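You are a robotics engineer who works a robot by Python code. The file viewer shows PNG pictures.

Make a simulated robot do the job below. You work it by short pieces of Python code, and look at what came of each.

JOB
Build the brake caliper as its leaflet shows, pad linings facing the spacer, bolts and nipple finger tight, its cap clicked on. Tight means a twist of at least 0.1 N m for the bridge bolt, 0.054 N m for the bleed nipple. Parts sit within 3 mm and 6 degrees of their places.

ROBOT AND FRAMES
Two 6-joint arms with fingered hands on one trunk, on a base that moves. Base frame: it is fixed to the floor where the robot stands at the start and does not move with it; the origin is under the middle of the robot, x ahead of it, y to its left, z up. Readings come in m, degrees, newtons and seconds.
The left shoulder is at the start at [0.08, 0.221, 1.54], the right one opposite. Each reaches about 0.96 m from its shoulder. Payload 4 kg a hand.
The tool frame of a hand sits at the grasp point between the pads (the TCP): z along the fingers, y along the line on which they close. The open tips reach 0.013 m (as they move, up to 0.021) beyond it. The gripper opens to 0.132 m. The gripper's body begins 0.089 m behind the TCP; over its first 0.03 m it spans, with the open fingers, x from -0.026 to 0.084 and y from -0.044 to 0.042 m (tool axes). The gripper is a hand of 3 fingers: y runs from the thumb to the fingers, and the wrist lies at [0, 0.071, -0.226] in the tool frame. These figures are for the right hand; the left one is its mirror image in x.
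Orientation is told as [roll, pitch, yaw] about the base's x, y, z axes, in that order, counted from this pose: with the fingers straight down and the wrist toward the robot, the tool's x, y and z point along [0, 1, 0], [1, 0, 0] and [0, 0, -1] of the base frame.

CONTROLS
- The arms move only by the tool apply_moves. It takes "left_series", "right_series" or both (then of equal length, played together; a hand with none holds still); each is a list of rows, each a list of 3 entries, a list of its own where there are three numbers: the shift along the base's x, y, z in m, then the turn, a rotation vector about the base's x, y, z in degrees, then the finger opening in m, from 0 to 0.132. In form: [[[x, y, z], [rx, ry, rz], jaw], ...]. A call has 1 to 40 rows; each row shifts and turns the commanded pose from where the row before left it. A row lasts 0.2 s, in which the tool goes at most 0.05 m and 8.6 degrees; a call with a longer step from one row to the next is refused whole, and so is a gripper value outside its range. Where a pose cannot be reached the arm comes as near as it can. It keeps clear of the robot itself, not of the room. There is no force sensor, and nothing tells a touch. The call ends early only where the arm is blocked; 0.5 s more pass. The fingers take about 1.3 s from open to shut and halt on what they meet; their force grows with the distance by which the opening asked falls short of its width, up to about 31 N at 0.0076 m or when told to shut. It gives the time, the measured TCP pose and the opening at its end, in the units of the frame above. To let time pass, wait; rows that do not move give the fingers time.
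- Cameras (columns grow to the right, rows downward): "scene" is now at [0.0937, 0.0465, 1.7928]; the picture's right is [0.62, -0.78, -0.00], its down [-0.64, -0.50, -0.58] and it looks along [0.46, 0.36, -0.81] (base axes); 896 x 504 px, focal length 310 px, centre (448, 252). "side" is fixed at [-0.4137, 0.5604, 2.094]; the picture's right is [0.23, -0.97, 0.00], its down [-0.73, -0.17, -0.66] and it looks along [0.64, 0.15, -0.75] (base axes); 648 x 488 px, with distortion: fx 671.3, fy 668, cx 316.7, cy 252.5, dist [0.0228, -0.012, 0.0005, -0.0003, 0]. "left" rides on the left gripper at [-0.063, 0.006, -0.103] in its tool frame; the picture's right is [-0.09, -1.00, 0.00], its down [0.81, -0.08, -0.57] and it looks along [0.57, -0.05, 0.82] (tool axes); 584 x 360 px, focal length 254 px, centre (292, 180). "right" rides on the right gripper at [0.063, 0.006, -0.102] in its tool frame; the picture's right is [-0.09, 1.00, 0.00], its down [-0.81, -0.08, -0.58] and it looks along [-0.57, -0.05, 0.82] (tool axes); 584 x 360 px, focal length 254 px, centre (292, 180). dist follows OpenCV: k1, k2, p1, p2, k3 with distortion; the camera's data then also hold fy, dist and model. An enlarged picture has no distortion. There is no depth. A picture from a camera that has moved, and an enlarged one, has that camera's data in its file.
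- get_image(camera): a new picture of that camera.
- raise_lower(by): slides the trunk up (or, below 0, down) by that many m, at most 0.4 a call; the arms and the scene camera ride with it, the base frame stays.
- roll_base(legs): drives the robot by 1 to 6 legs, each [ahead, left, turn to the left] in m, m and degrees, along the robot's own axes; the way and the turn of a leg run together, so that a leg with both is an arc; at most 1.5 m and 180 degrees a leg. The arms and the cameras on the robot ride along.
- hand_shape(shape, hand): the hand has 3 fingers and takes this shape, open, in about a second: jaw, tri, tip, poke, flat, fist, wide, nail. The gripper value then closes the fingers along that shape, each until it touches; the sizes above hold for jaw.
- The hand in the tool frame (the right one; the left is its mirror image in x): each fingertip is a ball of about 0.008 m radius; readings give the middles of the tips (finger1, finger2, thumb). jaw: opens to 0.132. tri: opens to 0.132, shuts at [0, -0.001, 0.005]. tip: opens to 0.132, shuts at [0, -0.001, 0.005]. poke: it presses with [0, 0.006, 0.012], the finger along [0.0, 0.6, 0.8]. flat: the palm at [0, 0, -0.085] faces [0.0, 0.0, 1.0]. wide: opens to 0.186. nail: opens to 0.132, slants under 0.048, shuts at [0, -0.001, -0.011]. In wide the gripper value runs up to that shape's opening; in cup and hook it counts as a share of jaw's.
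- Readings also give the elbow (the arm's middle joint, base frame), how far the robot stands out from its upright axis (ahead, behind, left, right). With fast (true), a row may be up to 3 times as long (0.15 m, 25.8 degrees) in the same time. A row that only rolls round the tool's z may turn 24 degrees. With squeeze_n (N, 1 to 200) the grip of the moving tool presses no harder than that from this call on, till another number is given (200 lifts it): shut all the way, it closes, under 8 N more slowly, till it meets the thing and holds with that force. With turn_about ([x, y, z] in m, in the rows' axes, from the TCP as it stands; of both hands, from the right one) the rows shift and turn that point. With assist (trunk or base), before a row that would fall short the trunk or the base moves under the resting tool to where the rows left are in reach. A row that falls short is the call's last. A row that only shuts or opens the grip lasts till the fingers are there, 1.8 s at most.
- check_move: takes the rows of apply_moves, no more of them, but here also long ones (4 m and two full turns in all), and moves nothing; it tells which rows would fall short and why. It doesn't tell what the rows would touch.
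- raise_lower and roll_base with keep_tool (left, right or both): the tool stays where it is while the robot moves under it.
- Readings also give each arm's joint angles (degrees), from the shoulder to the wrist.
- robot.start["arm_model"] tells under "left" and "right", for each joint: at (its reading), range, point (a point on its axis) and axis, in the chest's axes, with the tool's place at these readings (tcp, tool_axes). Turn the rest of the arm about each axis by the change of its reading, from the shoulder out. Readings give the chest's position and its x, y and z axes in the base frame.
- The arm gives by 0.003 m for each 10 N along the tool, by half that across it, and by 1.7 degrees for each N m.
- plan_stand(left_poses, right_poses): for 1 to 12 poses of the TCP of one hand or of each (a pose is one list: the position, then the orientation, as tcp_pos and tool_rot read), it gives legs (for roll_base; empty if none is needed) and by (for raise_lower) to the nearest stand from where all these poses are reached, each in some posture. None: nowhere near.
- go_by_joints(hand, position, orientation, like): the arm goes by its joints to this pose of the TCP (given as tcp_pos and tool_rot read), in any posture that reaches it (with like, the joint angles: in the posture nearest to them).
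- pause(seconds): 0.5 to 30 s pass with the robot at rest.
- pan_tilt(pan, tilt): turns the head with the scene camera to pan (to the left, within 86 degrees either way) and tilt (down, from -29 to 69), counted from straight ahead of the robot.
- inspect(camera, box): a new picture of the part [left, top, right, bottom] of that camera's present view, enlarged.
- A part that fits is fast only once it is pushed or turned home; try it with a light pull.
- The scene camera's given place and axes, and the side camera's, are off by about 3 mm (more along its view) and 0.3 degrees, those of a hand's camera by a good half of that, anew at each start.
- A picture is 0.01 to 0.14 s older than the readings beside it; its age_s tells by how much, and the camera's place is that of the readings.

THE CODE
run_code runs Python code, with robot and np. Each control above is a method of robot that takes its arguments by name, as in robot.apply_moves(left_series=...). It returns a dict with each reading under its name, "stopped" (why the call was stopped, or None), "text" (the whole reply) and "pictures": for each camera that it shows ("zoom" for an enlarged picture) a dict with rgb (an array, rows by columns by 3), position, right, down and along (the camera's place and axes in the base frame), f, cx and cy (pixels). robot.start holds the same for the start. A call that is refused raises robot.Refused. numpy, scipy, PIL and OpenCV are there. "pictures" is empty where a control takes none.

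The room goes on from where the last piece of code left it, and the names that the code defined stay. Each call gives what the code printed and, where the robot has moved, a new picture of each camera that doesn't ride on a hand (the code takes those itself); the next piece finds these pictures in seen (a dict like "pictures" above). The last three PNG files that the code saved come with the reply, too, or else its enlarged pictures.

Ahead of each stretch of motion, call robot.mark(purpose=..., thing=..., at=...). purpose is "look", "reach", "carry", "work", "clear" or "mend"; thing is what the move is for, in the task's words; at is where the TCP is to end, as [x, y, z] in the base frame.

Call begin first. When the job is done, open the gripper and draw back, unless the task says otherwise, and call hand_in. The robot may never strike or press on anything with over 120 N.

Request:
begin()

```text
The code runs in /workdir/runs/start0.
time: 0.0
left_tcp_pos: [0.728, 0.221, 1.0083]
left_tool_rot: [0.0, -28.7, 0.0]
left_opening: 0.1318
left_shape: jaw
left_fingertips: [[-0.0123, 0.0739, 0.005], [0.012, 0.0743, 0.0047], [0.0006, -0.0749, 0.0045]]
left_joint angles: [0.0, 36.7, 0.0, 56.7, 0.0, -104.5, 0.0]
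left_elbow: [0.3331, 0.2226, 1.2612]
right_tcp_pos: [0.6047, 0.0066, 0.9858]
right_tool_rot: [0.0, 0.1, 0.0]
right_opening: 0.1318
right_shape: jaw
right_fingertips: [[0.0123, 0.0743, 0.0048], [-0.0126, 0.0739, 0.0047], [0.0, -0.0755, 0.0044]]
right_joint angles: [-21.0, 48.2, 0.0, 30.6, 14.8, -116.0, 23.0]
right_elbow: [0.3629, -0.1116, 1.3182]
trunk travel left (down, up): [-0.792, 0.048]
robot x, y, heading: [-0.0011, 0.0004, 0.2]
stands out: [0.807, 0.29, 0.294, 0.312]
chest position: [0.0066, -0.0001, 1.5391]
chest axes: [[1.0, 0.0, -0.0037], [0.0, 1.0, -0.0007], [0.0037, 0.0007, 1.0]]
head pan, tilt: [38.4, 54.2]
at 0 s; pictures: scene, side
```

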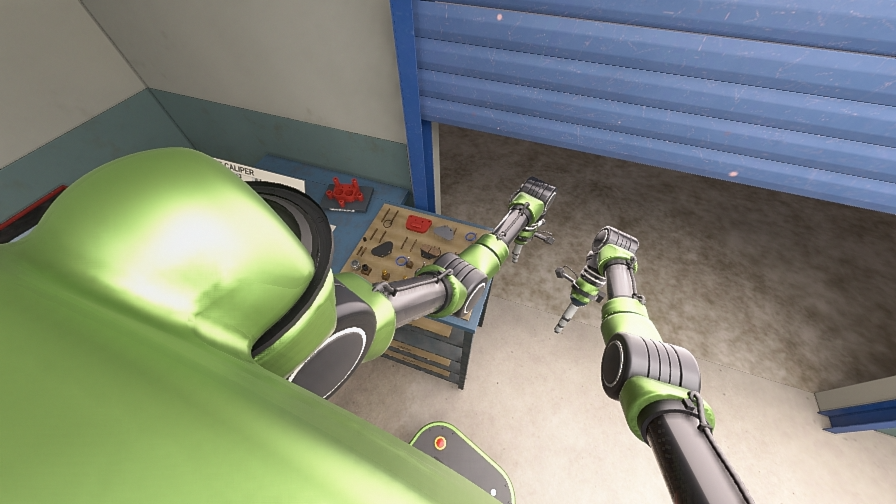

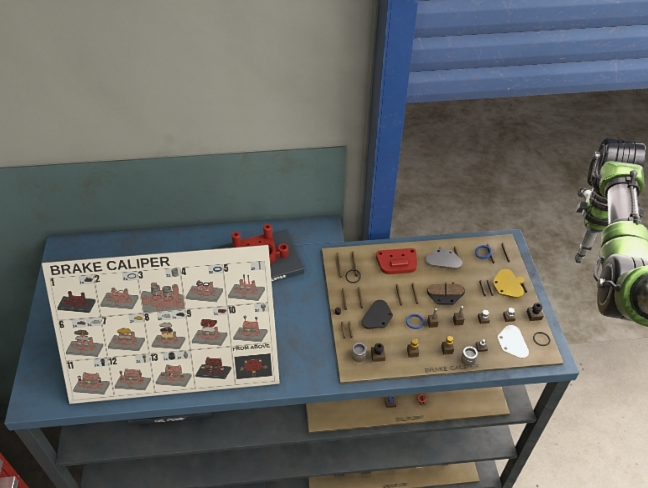

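```python
from PIL import Image
import os, json
print(robot.start.keys())
print(robot.start['arm_model'])
def save(p,name):
    Image.fromarray(p['rgb']).save(name)
r=robot.inspect(camera='side', box=[35,240,290,410])
z=r['pictures']['zoom']; print({k:(v if k!='rgb' else v.shape) for k,v in z.items()}); print(r['text'])
save(z,'leaf.png')
r=robot.inspect(camera='side', box=[315,225,575,390])
save(r['pictures']['zoom'],'mat.png')
```

```text
dict_keys(['stopped', 'text', 'time', 'left_tcp_pos', 'left_tool_rot', 'left_opening', 'left_shape', 'left_fingertips', 'left_joint angles', 'left_elbow', 'right_tcp_pos', 'right_tool_rot', 'right_opening', 'right_shape', 'right_fingertips', 'right_joint angles', 'right_elbow', 'trunk travel left (down, up)', 'robot x, y, heading', 'stands out', 'chest position', 'chest axes', 'head pan, tilt', 'pictures', 'arm_model'])
{'left': {'at': [0.0, 36.65, 0.0, 56.68, 0.0, -104.54, 0.02], 'range': [[-107.0, 107.0], [-66.0, 124.0], [0.0, 0.0], [2.0, 147.0], [-164.0, 164.0], [-115.0, 115.0], [-172.0, 172.0]], 'point': [[0.074, 0.2197, 0.1042], [0.0743, 0.2198, 0.0006], [0.1418, 0.2199, -0.0894], [0.3297, 0.22, -0.2767], [0.4412, 0.22, -0.3078], [0.6734, 0.22, -0.2934], [0.66, 0.2201, -0.3621]], 'axis': [[-0.0037, -0.0007, 1.0], [0.0001, -1.0, -0.0007], [0.0, 0.0, 0.0], [0.0001, -1.0, -0.0007], [-0.9981, 0.0, -0.0619], [0.0, -1.0, -0.0006], [0.1908, -0.0006, 0.9816]], 'slides': [False, False, False, False, False, False, False], 'tcp': [0.7209, 0.2202, -0.525], 'tool_axes': [[-0.0003, 1.0, 0.0007], [0.8746, 0.0, 0.4848], [0.4848, 0.0008, -0.8746]]}, 'right': {'at': [-20.99, 48.16, 0.0, 30.61, 14.78, -115.96, 23.0], 'range': [[-107.0, 107.0], [-66.0, 124.0], [0.0, 0.0], [2.0, 147.0], [-164.0, 164.0], [-115.0, 115.0], [-172.0, 172.0]], 'point': [[0.074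, -0.2219, 0.1039], [0.0743, -0.2219, 0.0003], [0.1529, -0.1918, -0.0745], [0.3596, -0.1126, -0.2205], [0.4532, -0.0767, -0.2786], [0.6663, 0.005, -0.3231], [0.6216, 0.005, -0.377]], 'axis': [[0.0037, 0.0007, -1.0], [0.3582, -0.9336, 0.0007], [0.0, 0.0, 0.0], [0.3582, -0.9336, 0.0007], [0.9165, 0.3515, -0.1911], [0.3009, -0.9204, -0.2498], [-0.6382, 0.0003, -0.7699]], 'slides': [False, False, False, False, False, False, False], 'tcp': [0.597, 0.0051, -0.5491], 'tool_axes': [[-0.0001, 1.0, 0.0005], [1.0, 0.0001, 0.006], [0.006, 0.0005, -1.0]]}}
{'position': array([-0.4137,  0.5604,  2.094 ]), 'right': array([ 0.2315, -0.9728,  0.    ]), 'down': array([-0.7297, -0.1737, -0.6613]), 'along': array([ 0.6433,  0.1531, -0.7501]), 'f': 1713.0, 'cx': 715.9, 'cy': 58.1, 'age_s': 0.026, 'rgb': (488, 648, 3)}
2.55 times; it has an f, cx and cy of its own
at 0 s; pictures: leaf.png, mat.png
```

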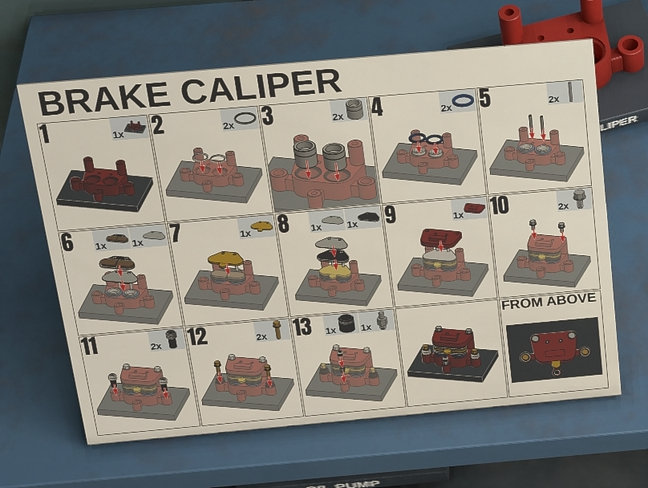

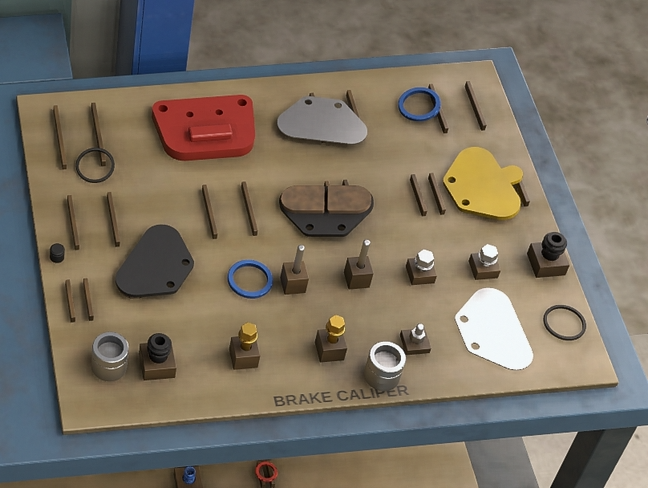

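```python
def zoom(cam,box,name=None,scale=1):
    r=robot.inspect(camera=cam, box=[int(round(b)) for b in box]); z=r['pictures']['zoom']
    if name:
        im=Image.fromarray(z['rgb'])
        if scale!=1: im=im.resize((int(im.width*scale),int(im.height*scale)),Image.LANCZOS)
        im.save(name)
    return z
zoom('side',[45,262,153,343],'a.png',2)
zoom('side',[125,255,233,336],'b.png',2)
zoom('side',[175,255,283,336],'c.png',2)
```

```text
at 0 s; pictures: a.png, b.png, c.png
```

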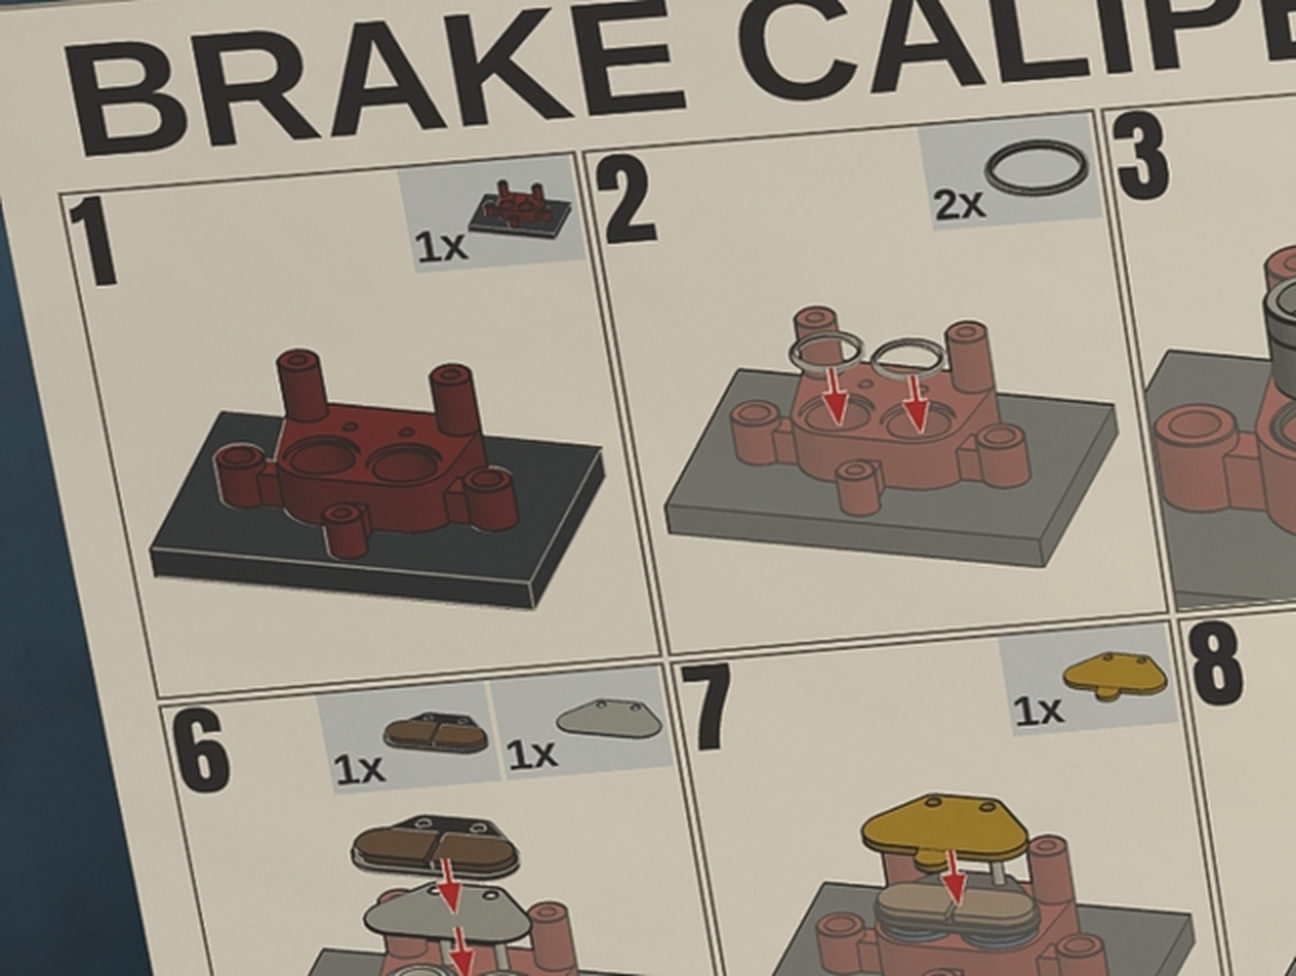

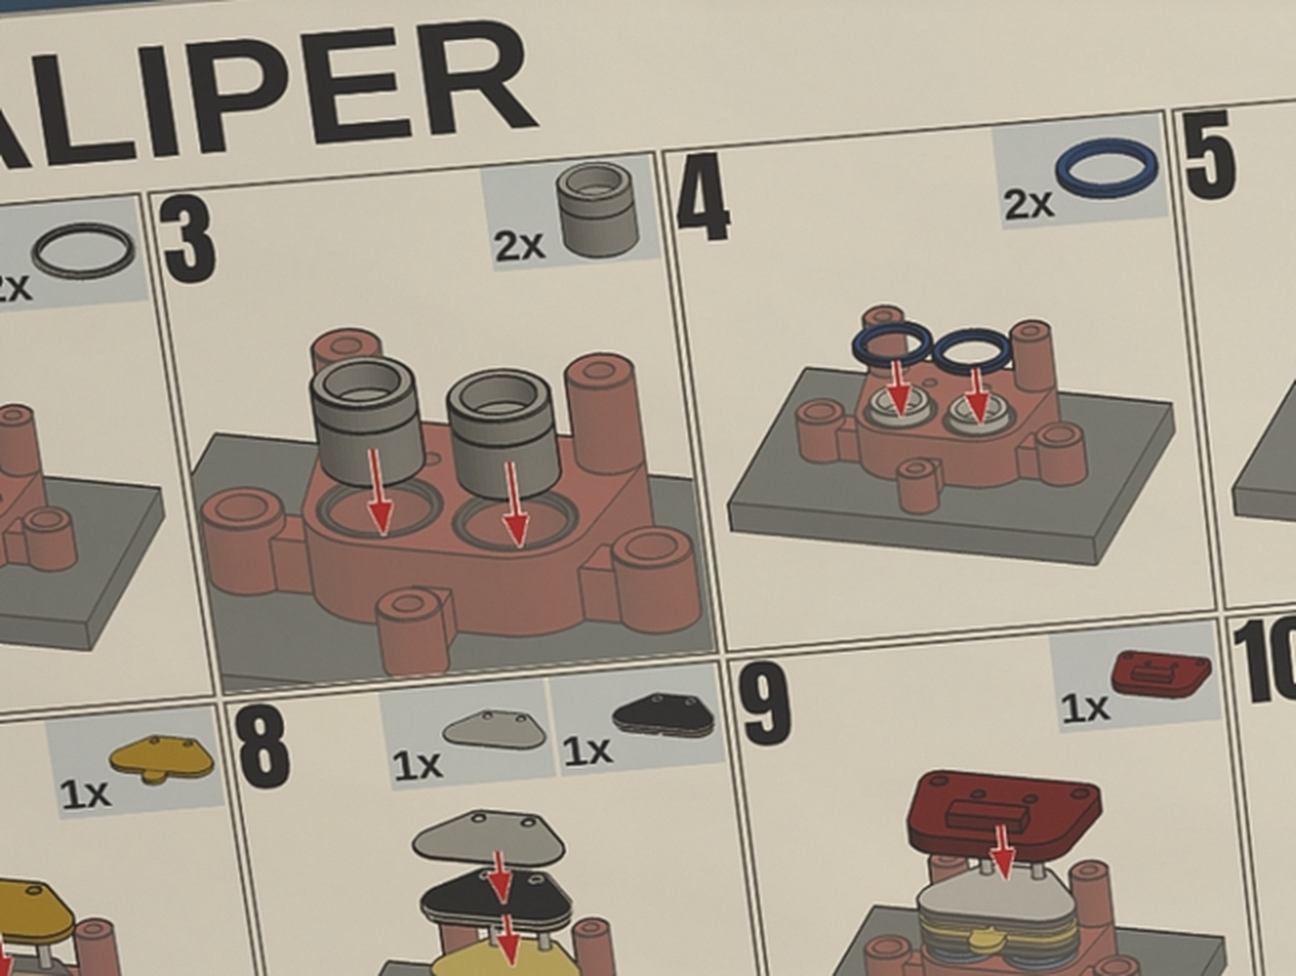

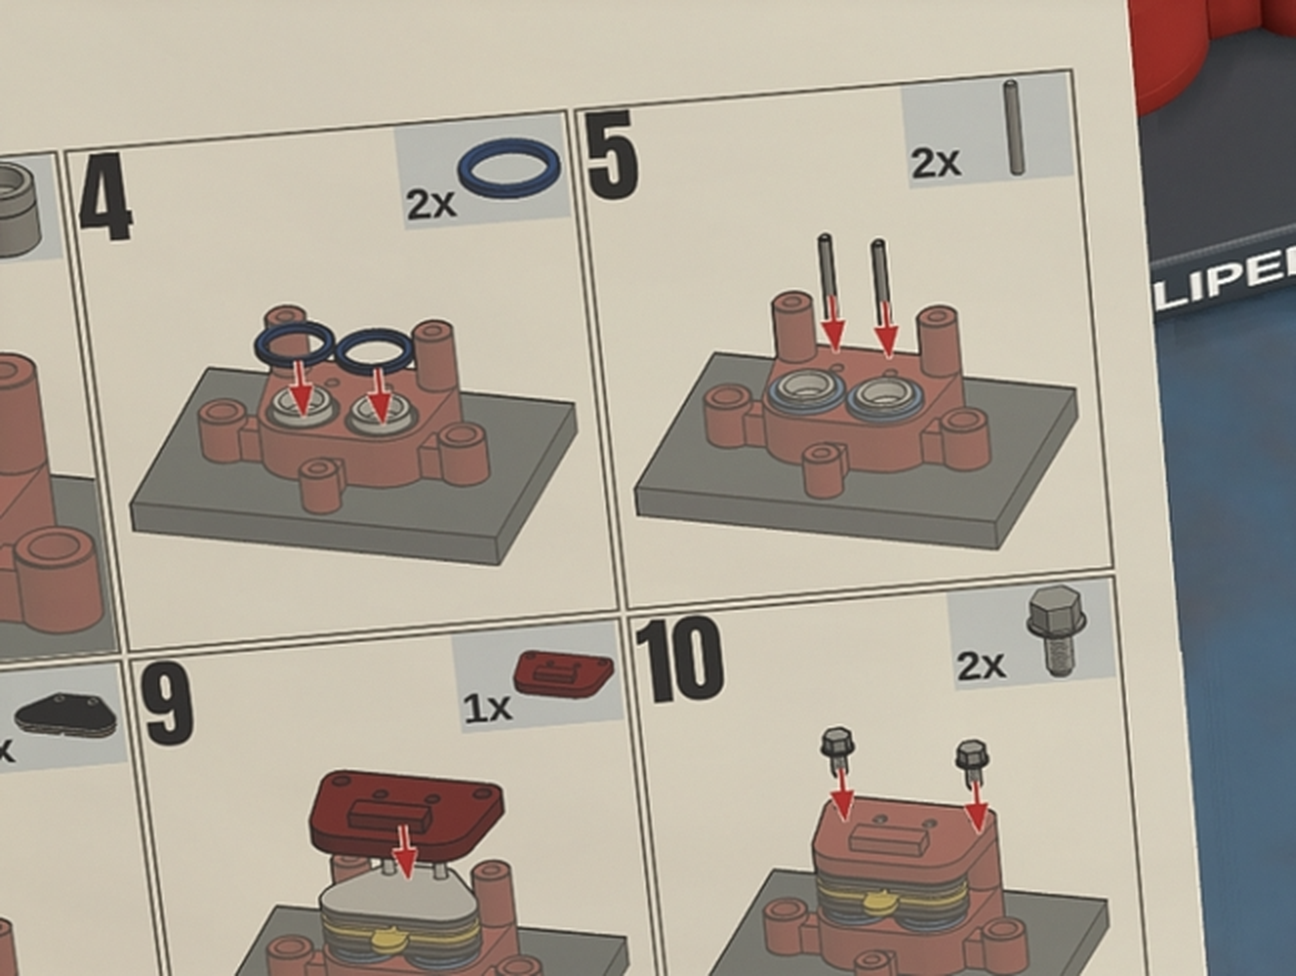

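```python
zoom('side',[55,315,163,400],'a.png',2)
zoom('side',[125,310,233,395],'b.png',2)
zoom('side',[180,305,288,390],'c.png',2)
```

```text
at 0 s; pictures: a.png, b.png, c.png
```

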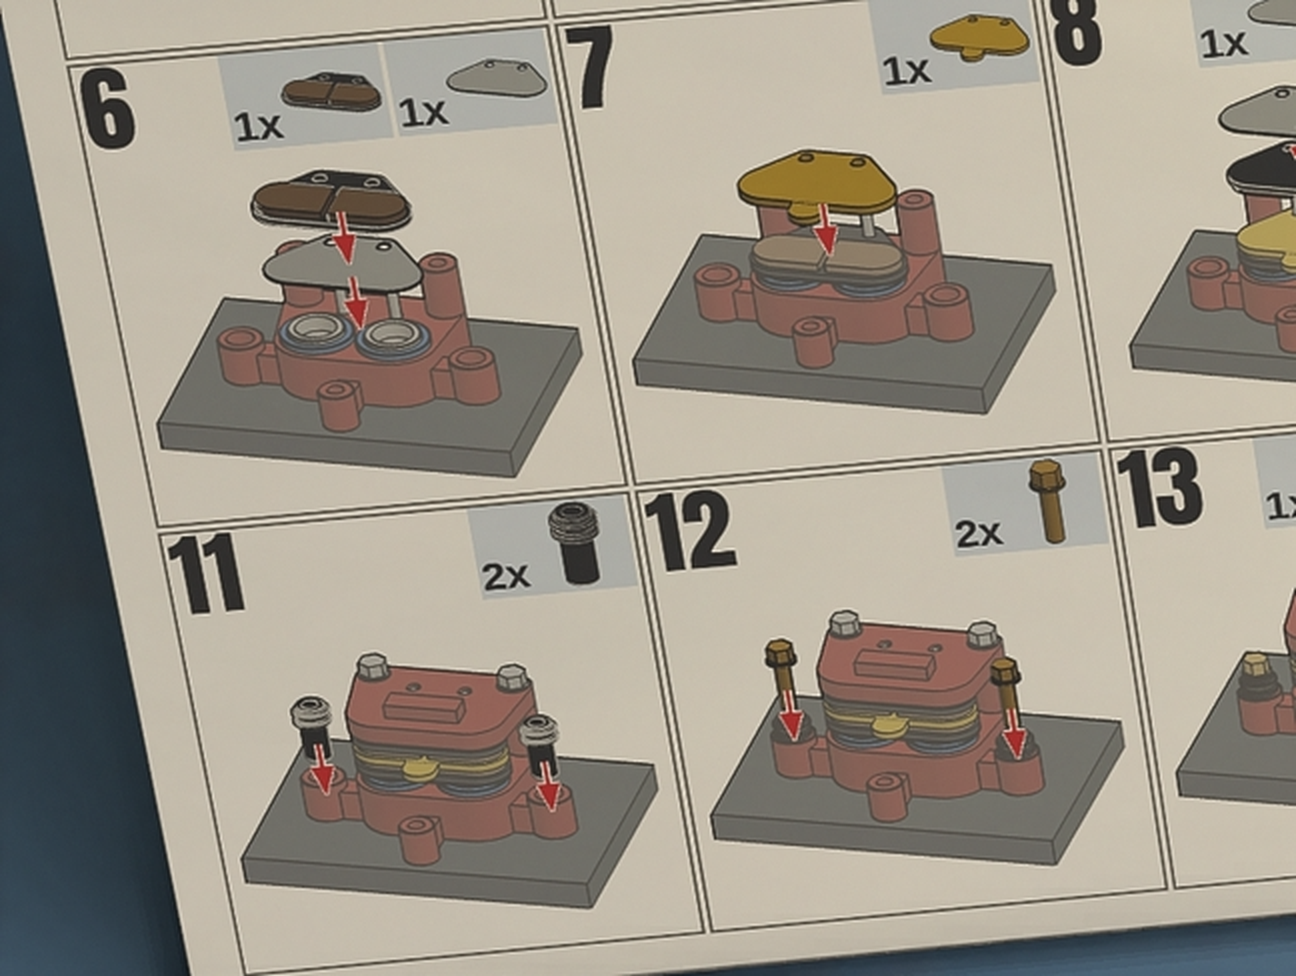

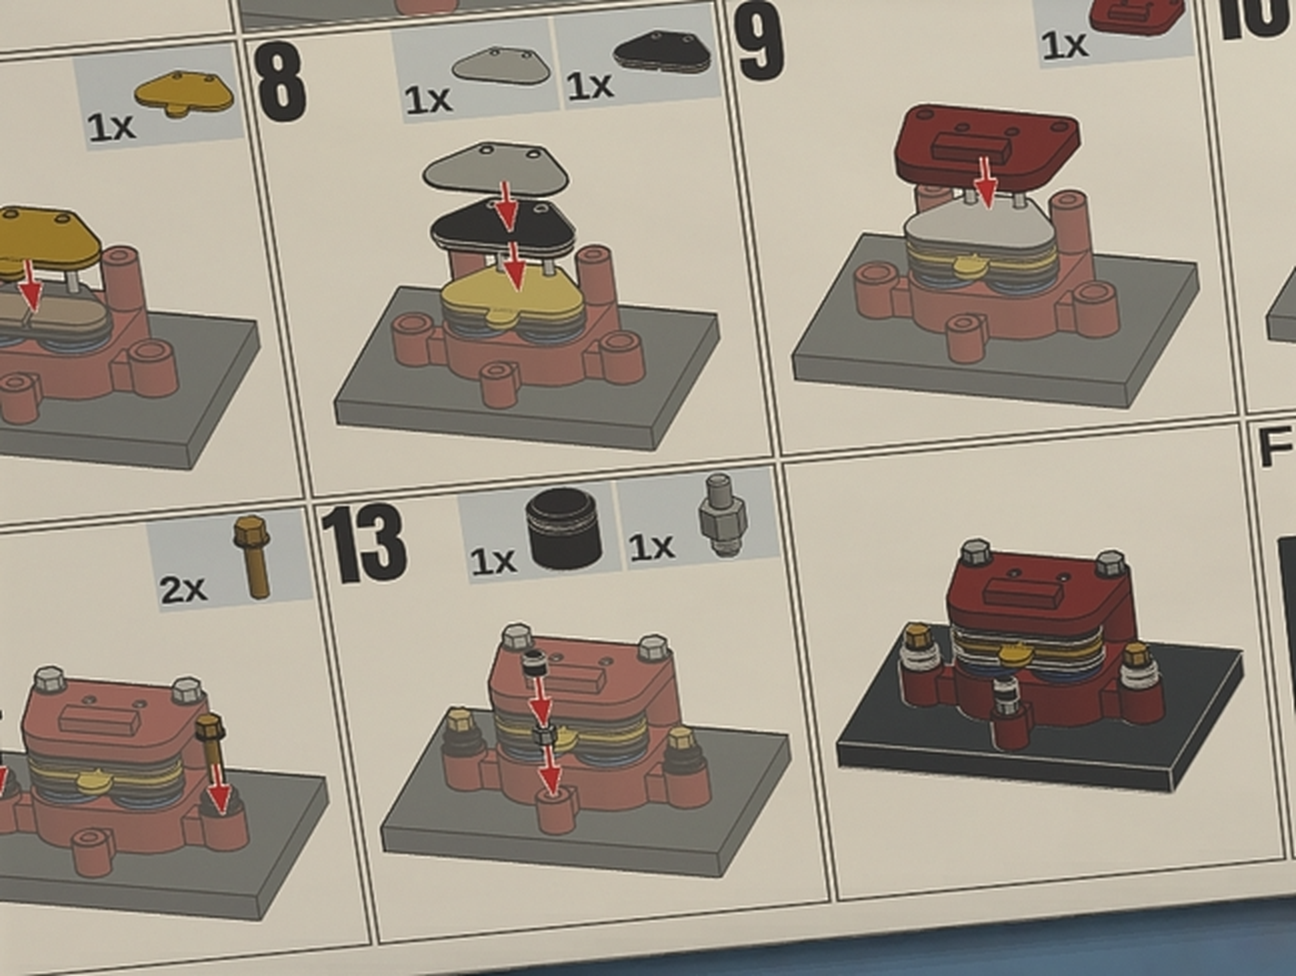

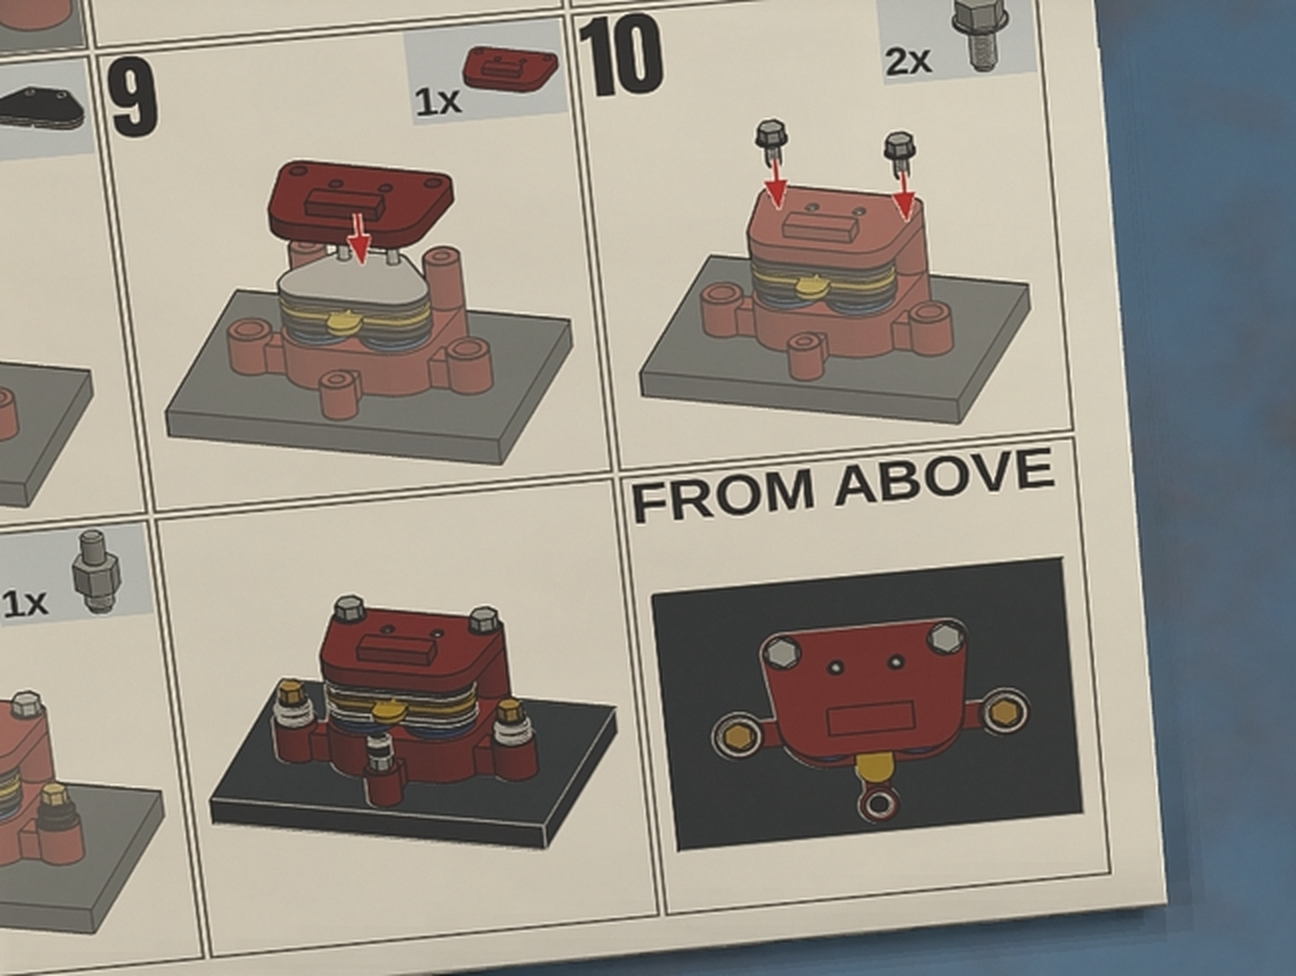

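```python
zoom('side',[320,240,428,321],'a.png',2)
zoom('side',[420,232,540,322],'b.png',2)
zoom('side',[325,300,433,381],'c.png',2)
```

```text
at 0 s; pictures: a.png, b.png, c.png
```

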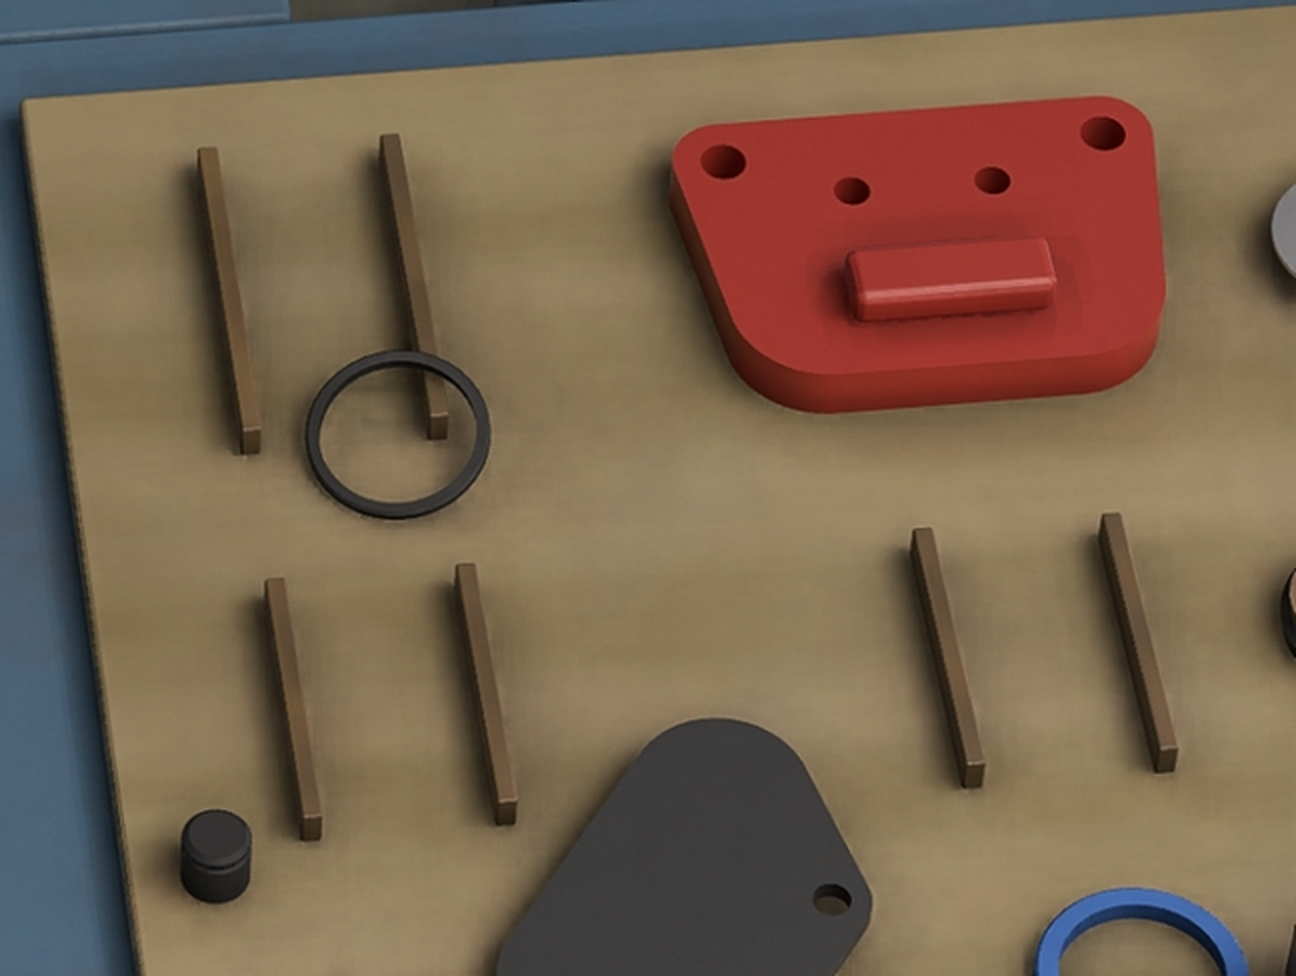

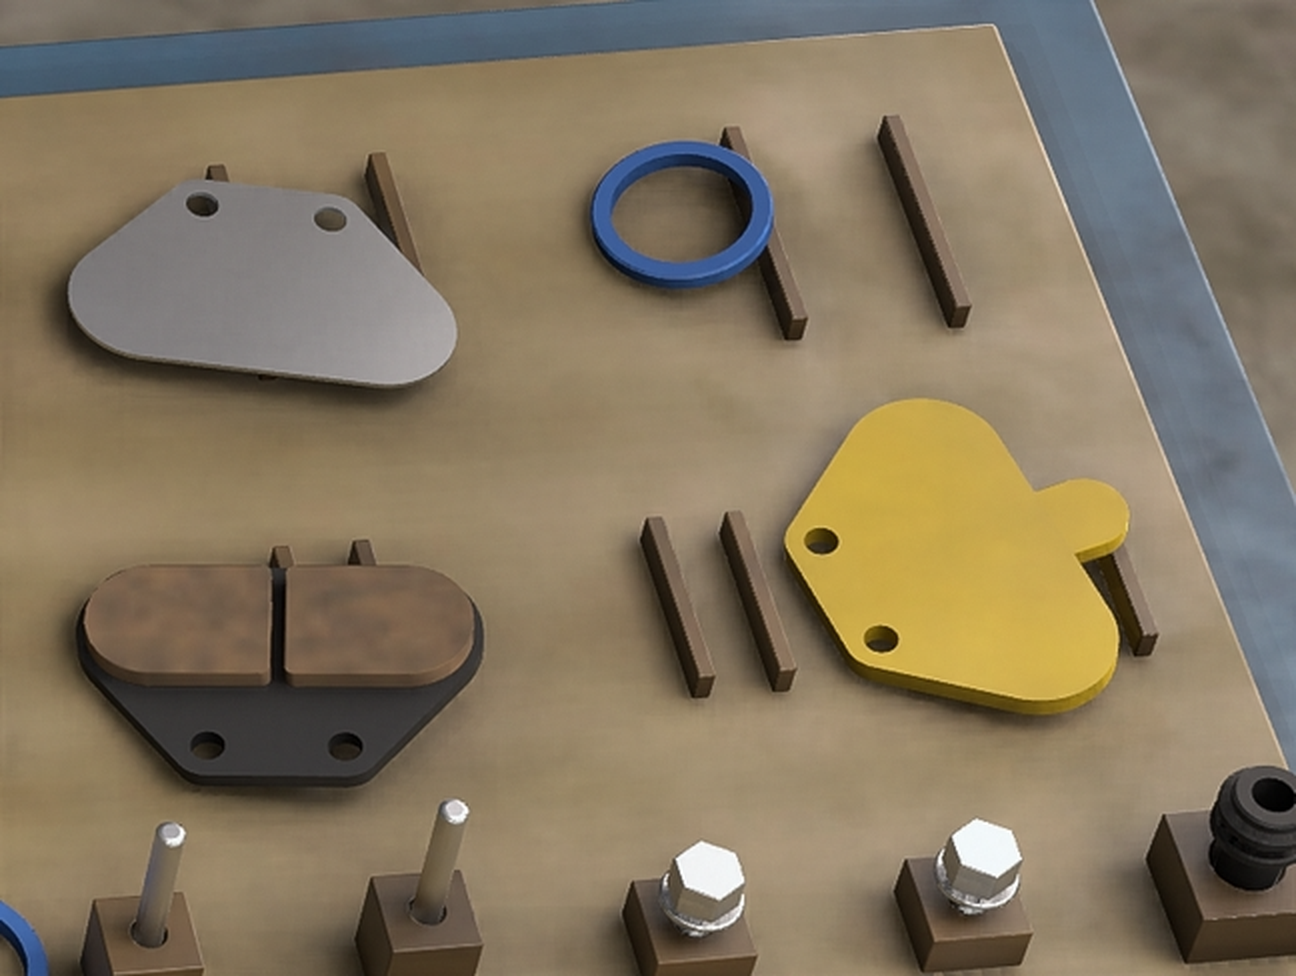

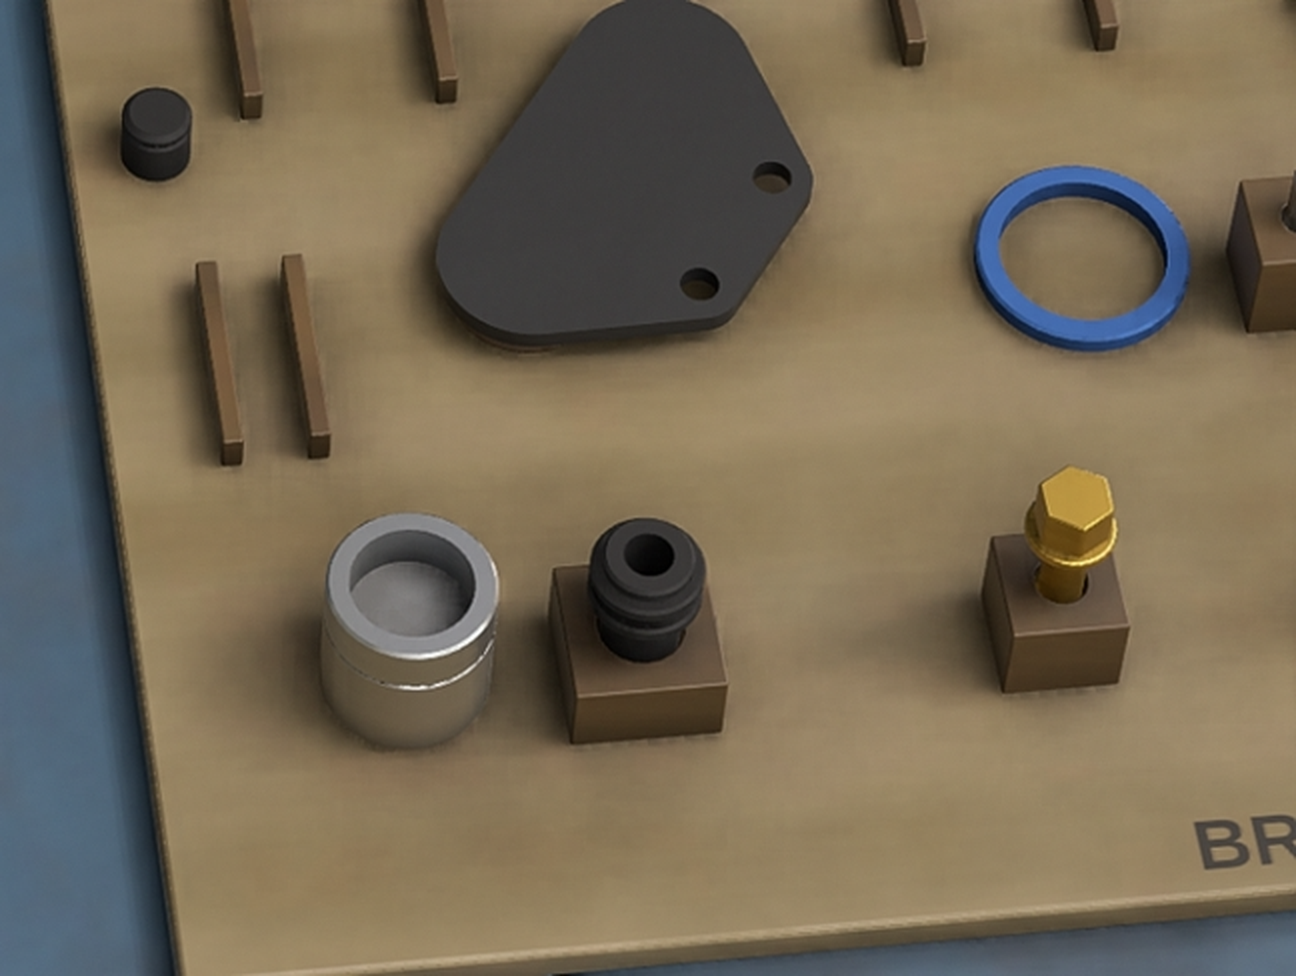

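```python
zoom('side',[420,290,560,385],'a.png',2)
zoom('side',[215,210,323,291],'b.png',2)
zoom('scene',[300,160,450,245],'c.png',1.5)
```

```text
at 0 s; pictures: a.png, b.png, c.png
```

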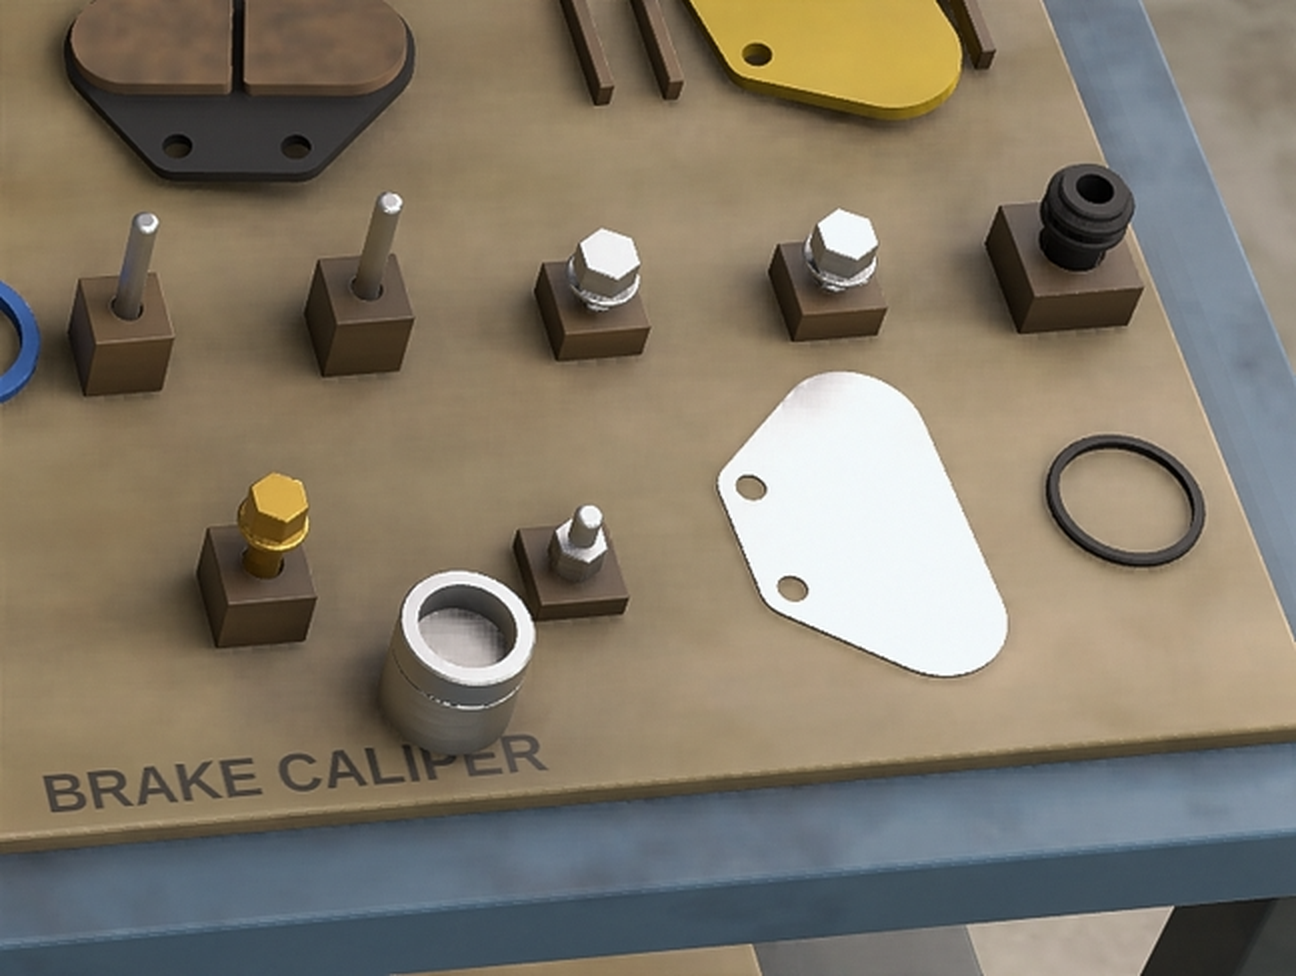

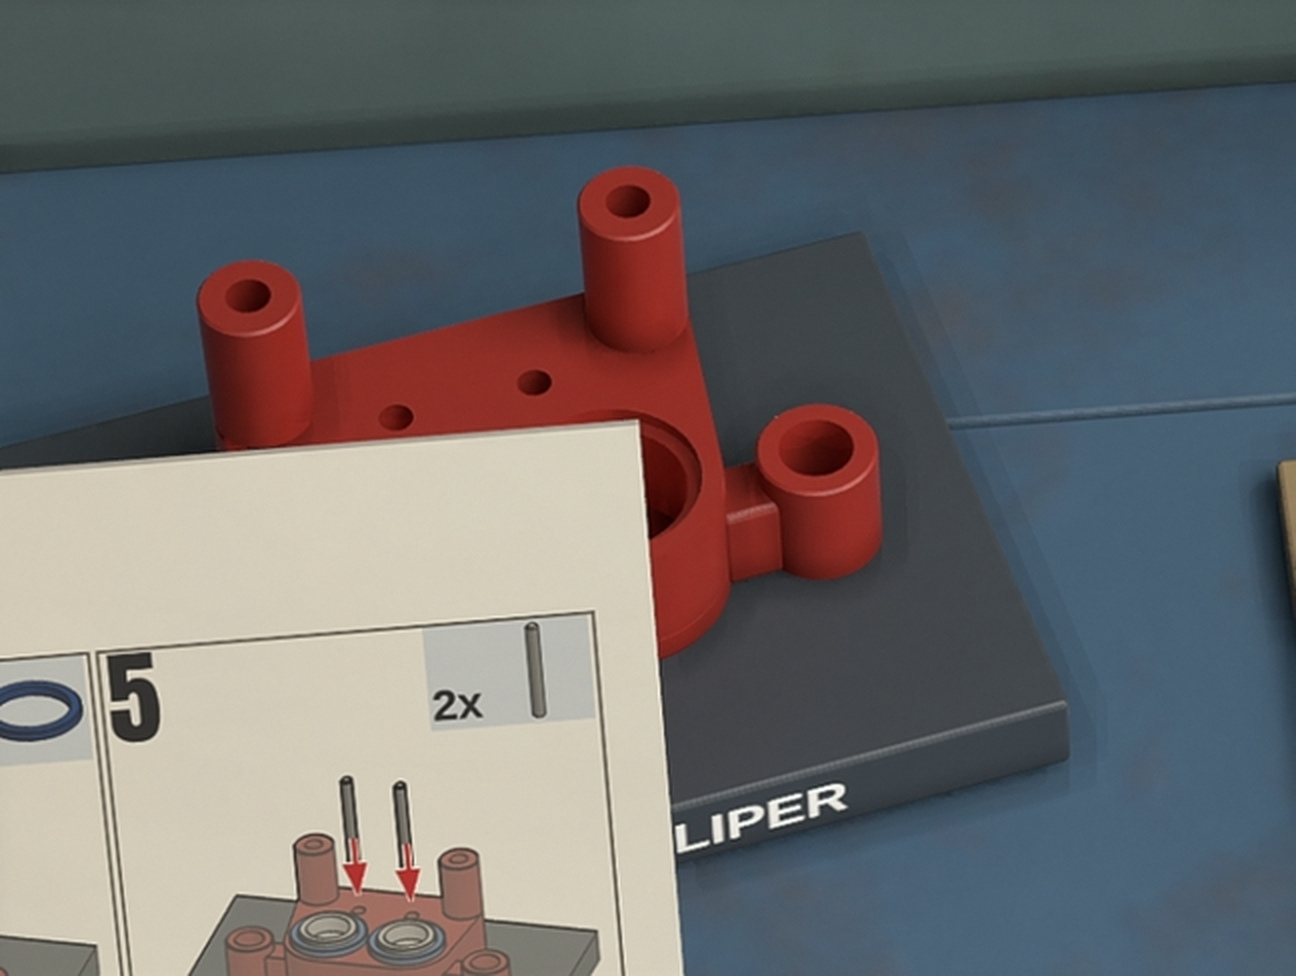

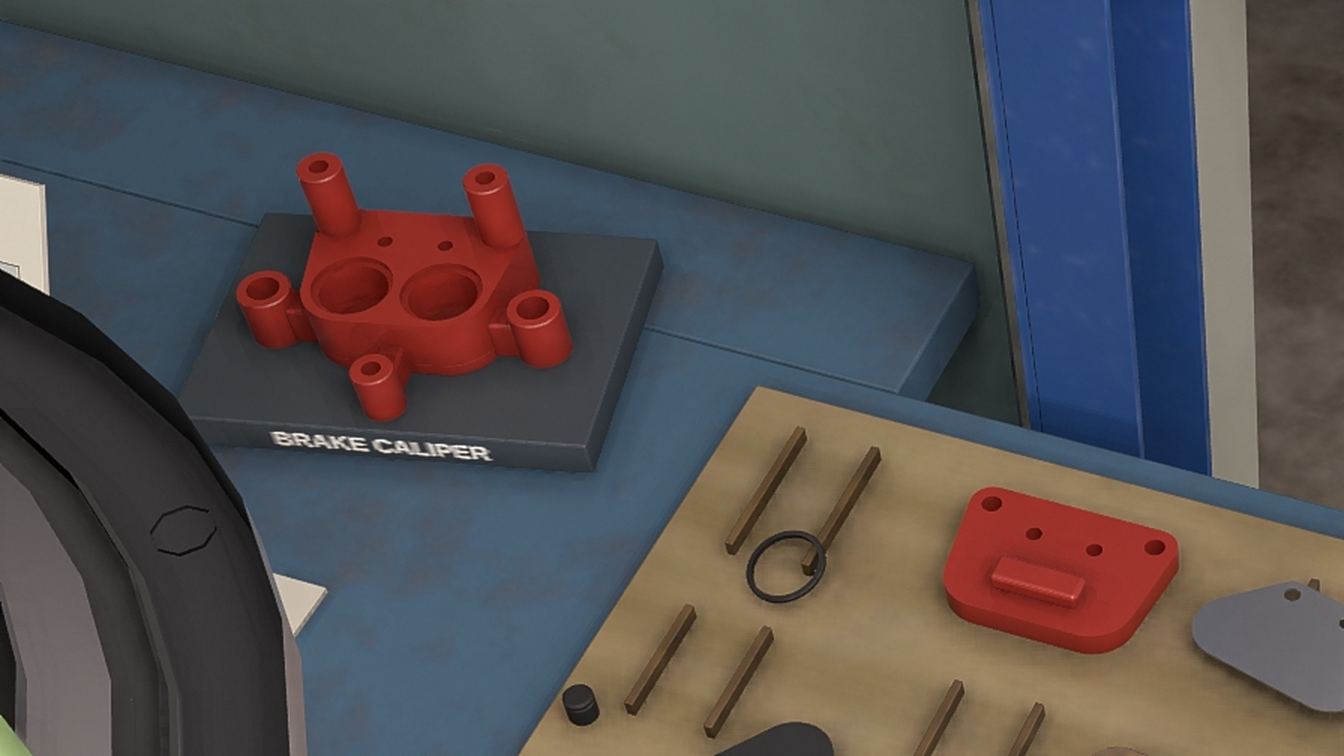

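```python
import cv2
from scipy.spatial.transform import Rotation as Rot
from scipy.optimize import least_squares
np.set_printoptions(precision=4,suppress=True,linewidth=160)
def A(x): return np.array(x,float)
def ray(p,u,v):
    d=A(p['along'])+A(p['right'])*(u-p['cx'])/p['f']+A(p['down'])*(v-p['cy'])/p.get('fy',p['f'])
    return A(p['position']),d/np.linalg.norm(d)
def onz(p,u,v,z):
    o,d=ray(p,u,v); return o+d*(z-o[2])/d[2]
def proj(p,X):
    X=A(X)-A(p['position']); zz=X@A(p['along'])
    return np.stack([p['cx']+p['f']*(X@A(p['right']))/zz, p['cy']+p.get('fy',p['f'])*(X@A(p['down']))/zz],-1)
def tri(obs):
    M=np.zeros((3,3));b=np.zeros(3);rs=[]
    for p,u,v in obs:
        o,d=ray(p,u,v);Q=np.eye(3)-np.outer(d,d);M+=Q;b+=Q@o;rs.append((o,Q))
    X=np.linalg.solve(M,b)
    return X,[round(float(np.linalg.norm(Q@(X-o))),4) for o,Q in rs]
def scaled(z,s):
    q=dict(z); im=Image.fromarray(z['rgb']); im=im.resize((int(round(im.width*s)),int(round(im.height*s))),Image.LANCZOS)
    q['rgb']=np.array(im); q['f']=z['f']*s; q['cx']=(z['cx']+.5)*s-.5; q['cy']=(z['cy']+.5)*s-.5
    if 'fy' in q: q['fy']=z['fy']*s
    return q
def Z(cam,box,name=None,s=2):
    z=scaled(zoom(cam,box),s)
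    if name: save(z,name)
    return z
s_fix=Z('side',[215,210,323,291])
c_fix=Z('scene',[300,160,450,245],None,1.5)
s_m1=Z('side',[320,240,428,321])
for nm,a,b in [('postL',(248,296),(318,166)),('postR',(627,201),(485,178)),('earR',(817,446),(534,305)),('pinL',(396,417),(385,241)),('pinR',(534,382),(445,246)),('baseFR',(1066,702),(587,446)),('baseBR',(861,233),(657,239)),('baseFRbot',(1069,757),(595,470))]:
    print(nm,tri([(s_fix,*a),(c_fix,*b)]))
for nm,a,b in [('matcorner',(23,101),(757,387)),('brL',(722,161),(991,503)),('brR',(1102,133),(1154,547)),('brpL',(851,190),(1033,534)),('brpR',(992,180),(1094,550)),('cap',(216,836),(578,697)),('ring',(398,434),(786,567))]:
    print(nm,tri([(s_m1,*a),(c_fix,*b)]))
c2=Z('scene',[335,200,495,290],'a.png',1.5)
c3=Z('scene',[335,250,495,340],'b.png',1.5)
c4=Z('scene',[180,140,340,230],'c.png',1.5)
```

```text
postL (array([0.558 , 0.9817, 0.972 ]), [0.0009, 0.0009])
postR (array([0.5991, 0.9186, 0.9713]), [0.001, 0.001])
earR (array([0.5782, 0.8765, 0.935 ]), [0.0005, 0.0005])
pinL (array([0.5628, 0.9564, 0.9389]), [0.0009, 0.0009])
pinR (array([0.5776, 0.933 , 0.9388]), [0.0011, 0.0011])
baseFR (array([0.5491, 0.8198, 0.9068]), [0.0008, 0.0008])
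baseBR (array([0.6587, 0.8902, 0.9084]), [0.0007, 0.0007])
baseFRbot (array([0.5489, 0.8195, 0.8912]), [0.0004, 0.0004])
matcorner (array([0.6271, 0.7954, 0.8969]), [0.0012, 0.0012])
brL (array([0.6327, 0.6563, 0.9095]), [0.001, 0.001])
brR (array([0.6569, 0.5849, 0.9097]), [0.0011, 0.0011])
brpL (array([0.6309, 0.6304, 0.9095]), [0.0012, 0.0012])
brpR (array([0.6402, 0.6041, 0.9092]), [0.0011, 0.0011])
cap (array([0.4504, 0.7181, 0.9081]), [0.0011, 0.0011])
ring (array([0.556 , 0.7052, 0.9023]), [0.0011, 0.0011])
at 0 s; pictures: a.png, b.png, c.png
```

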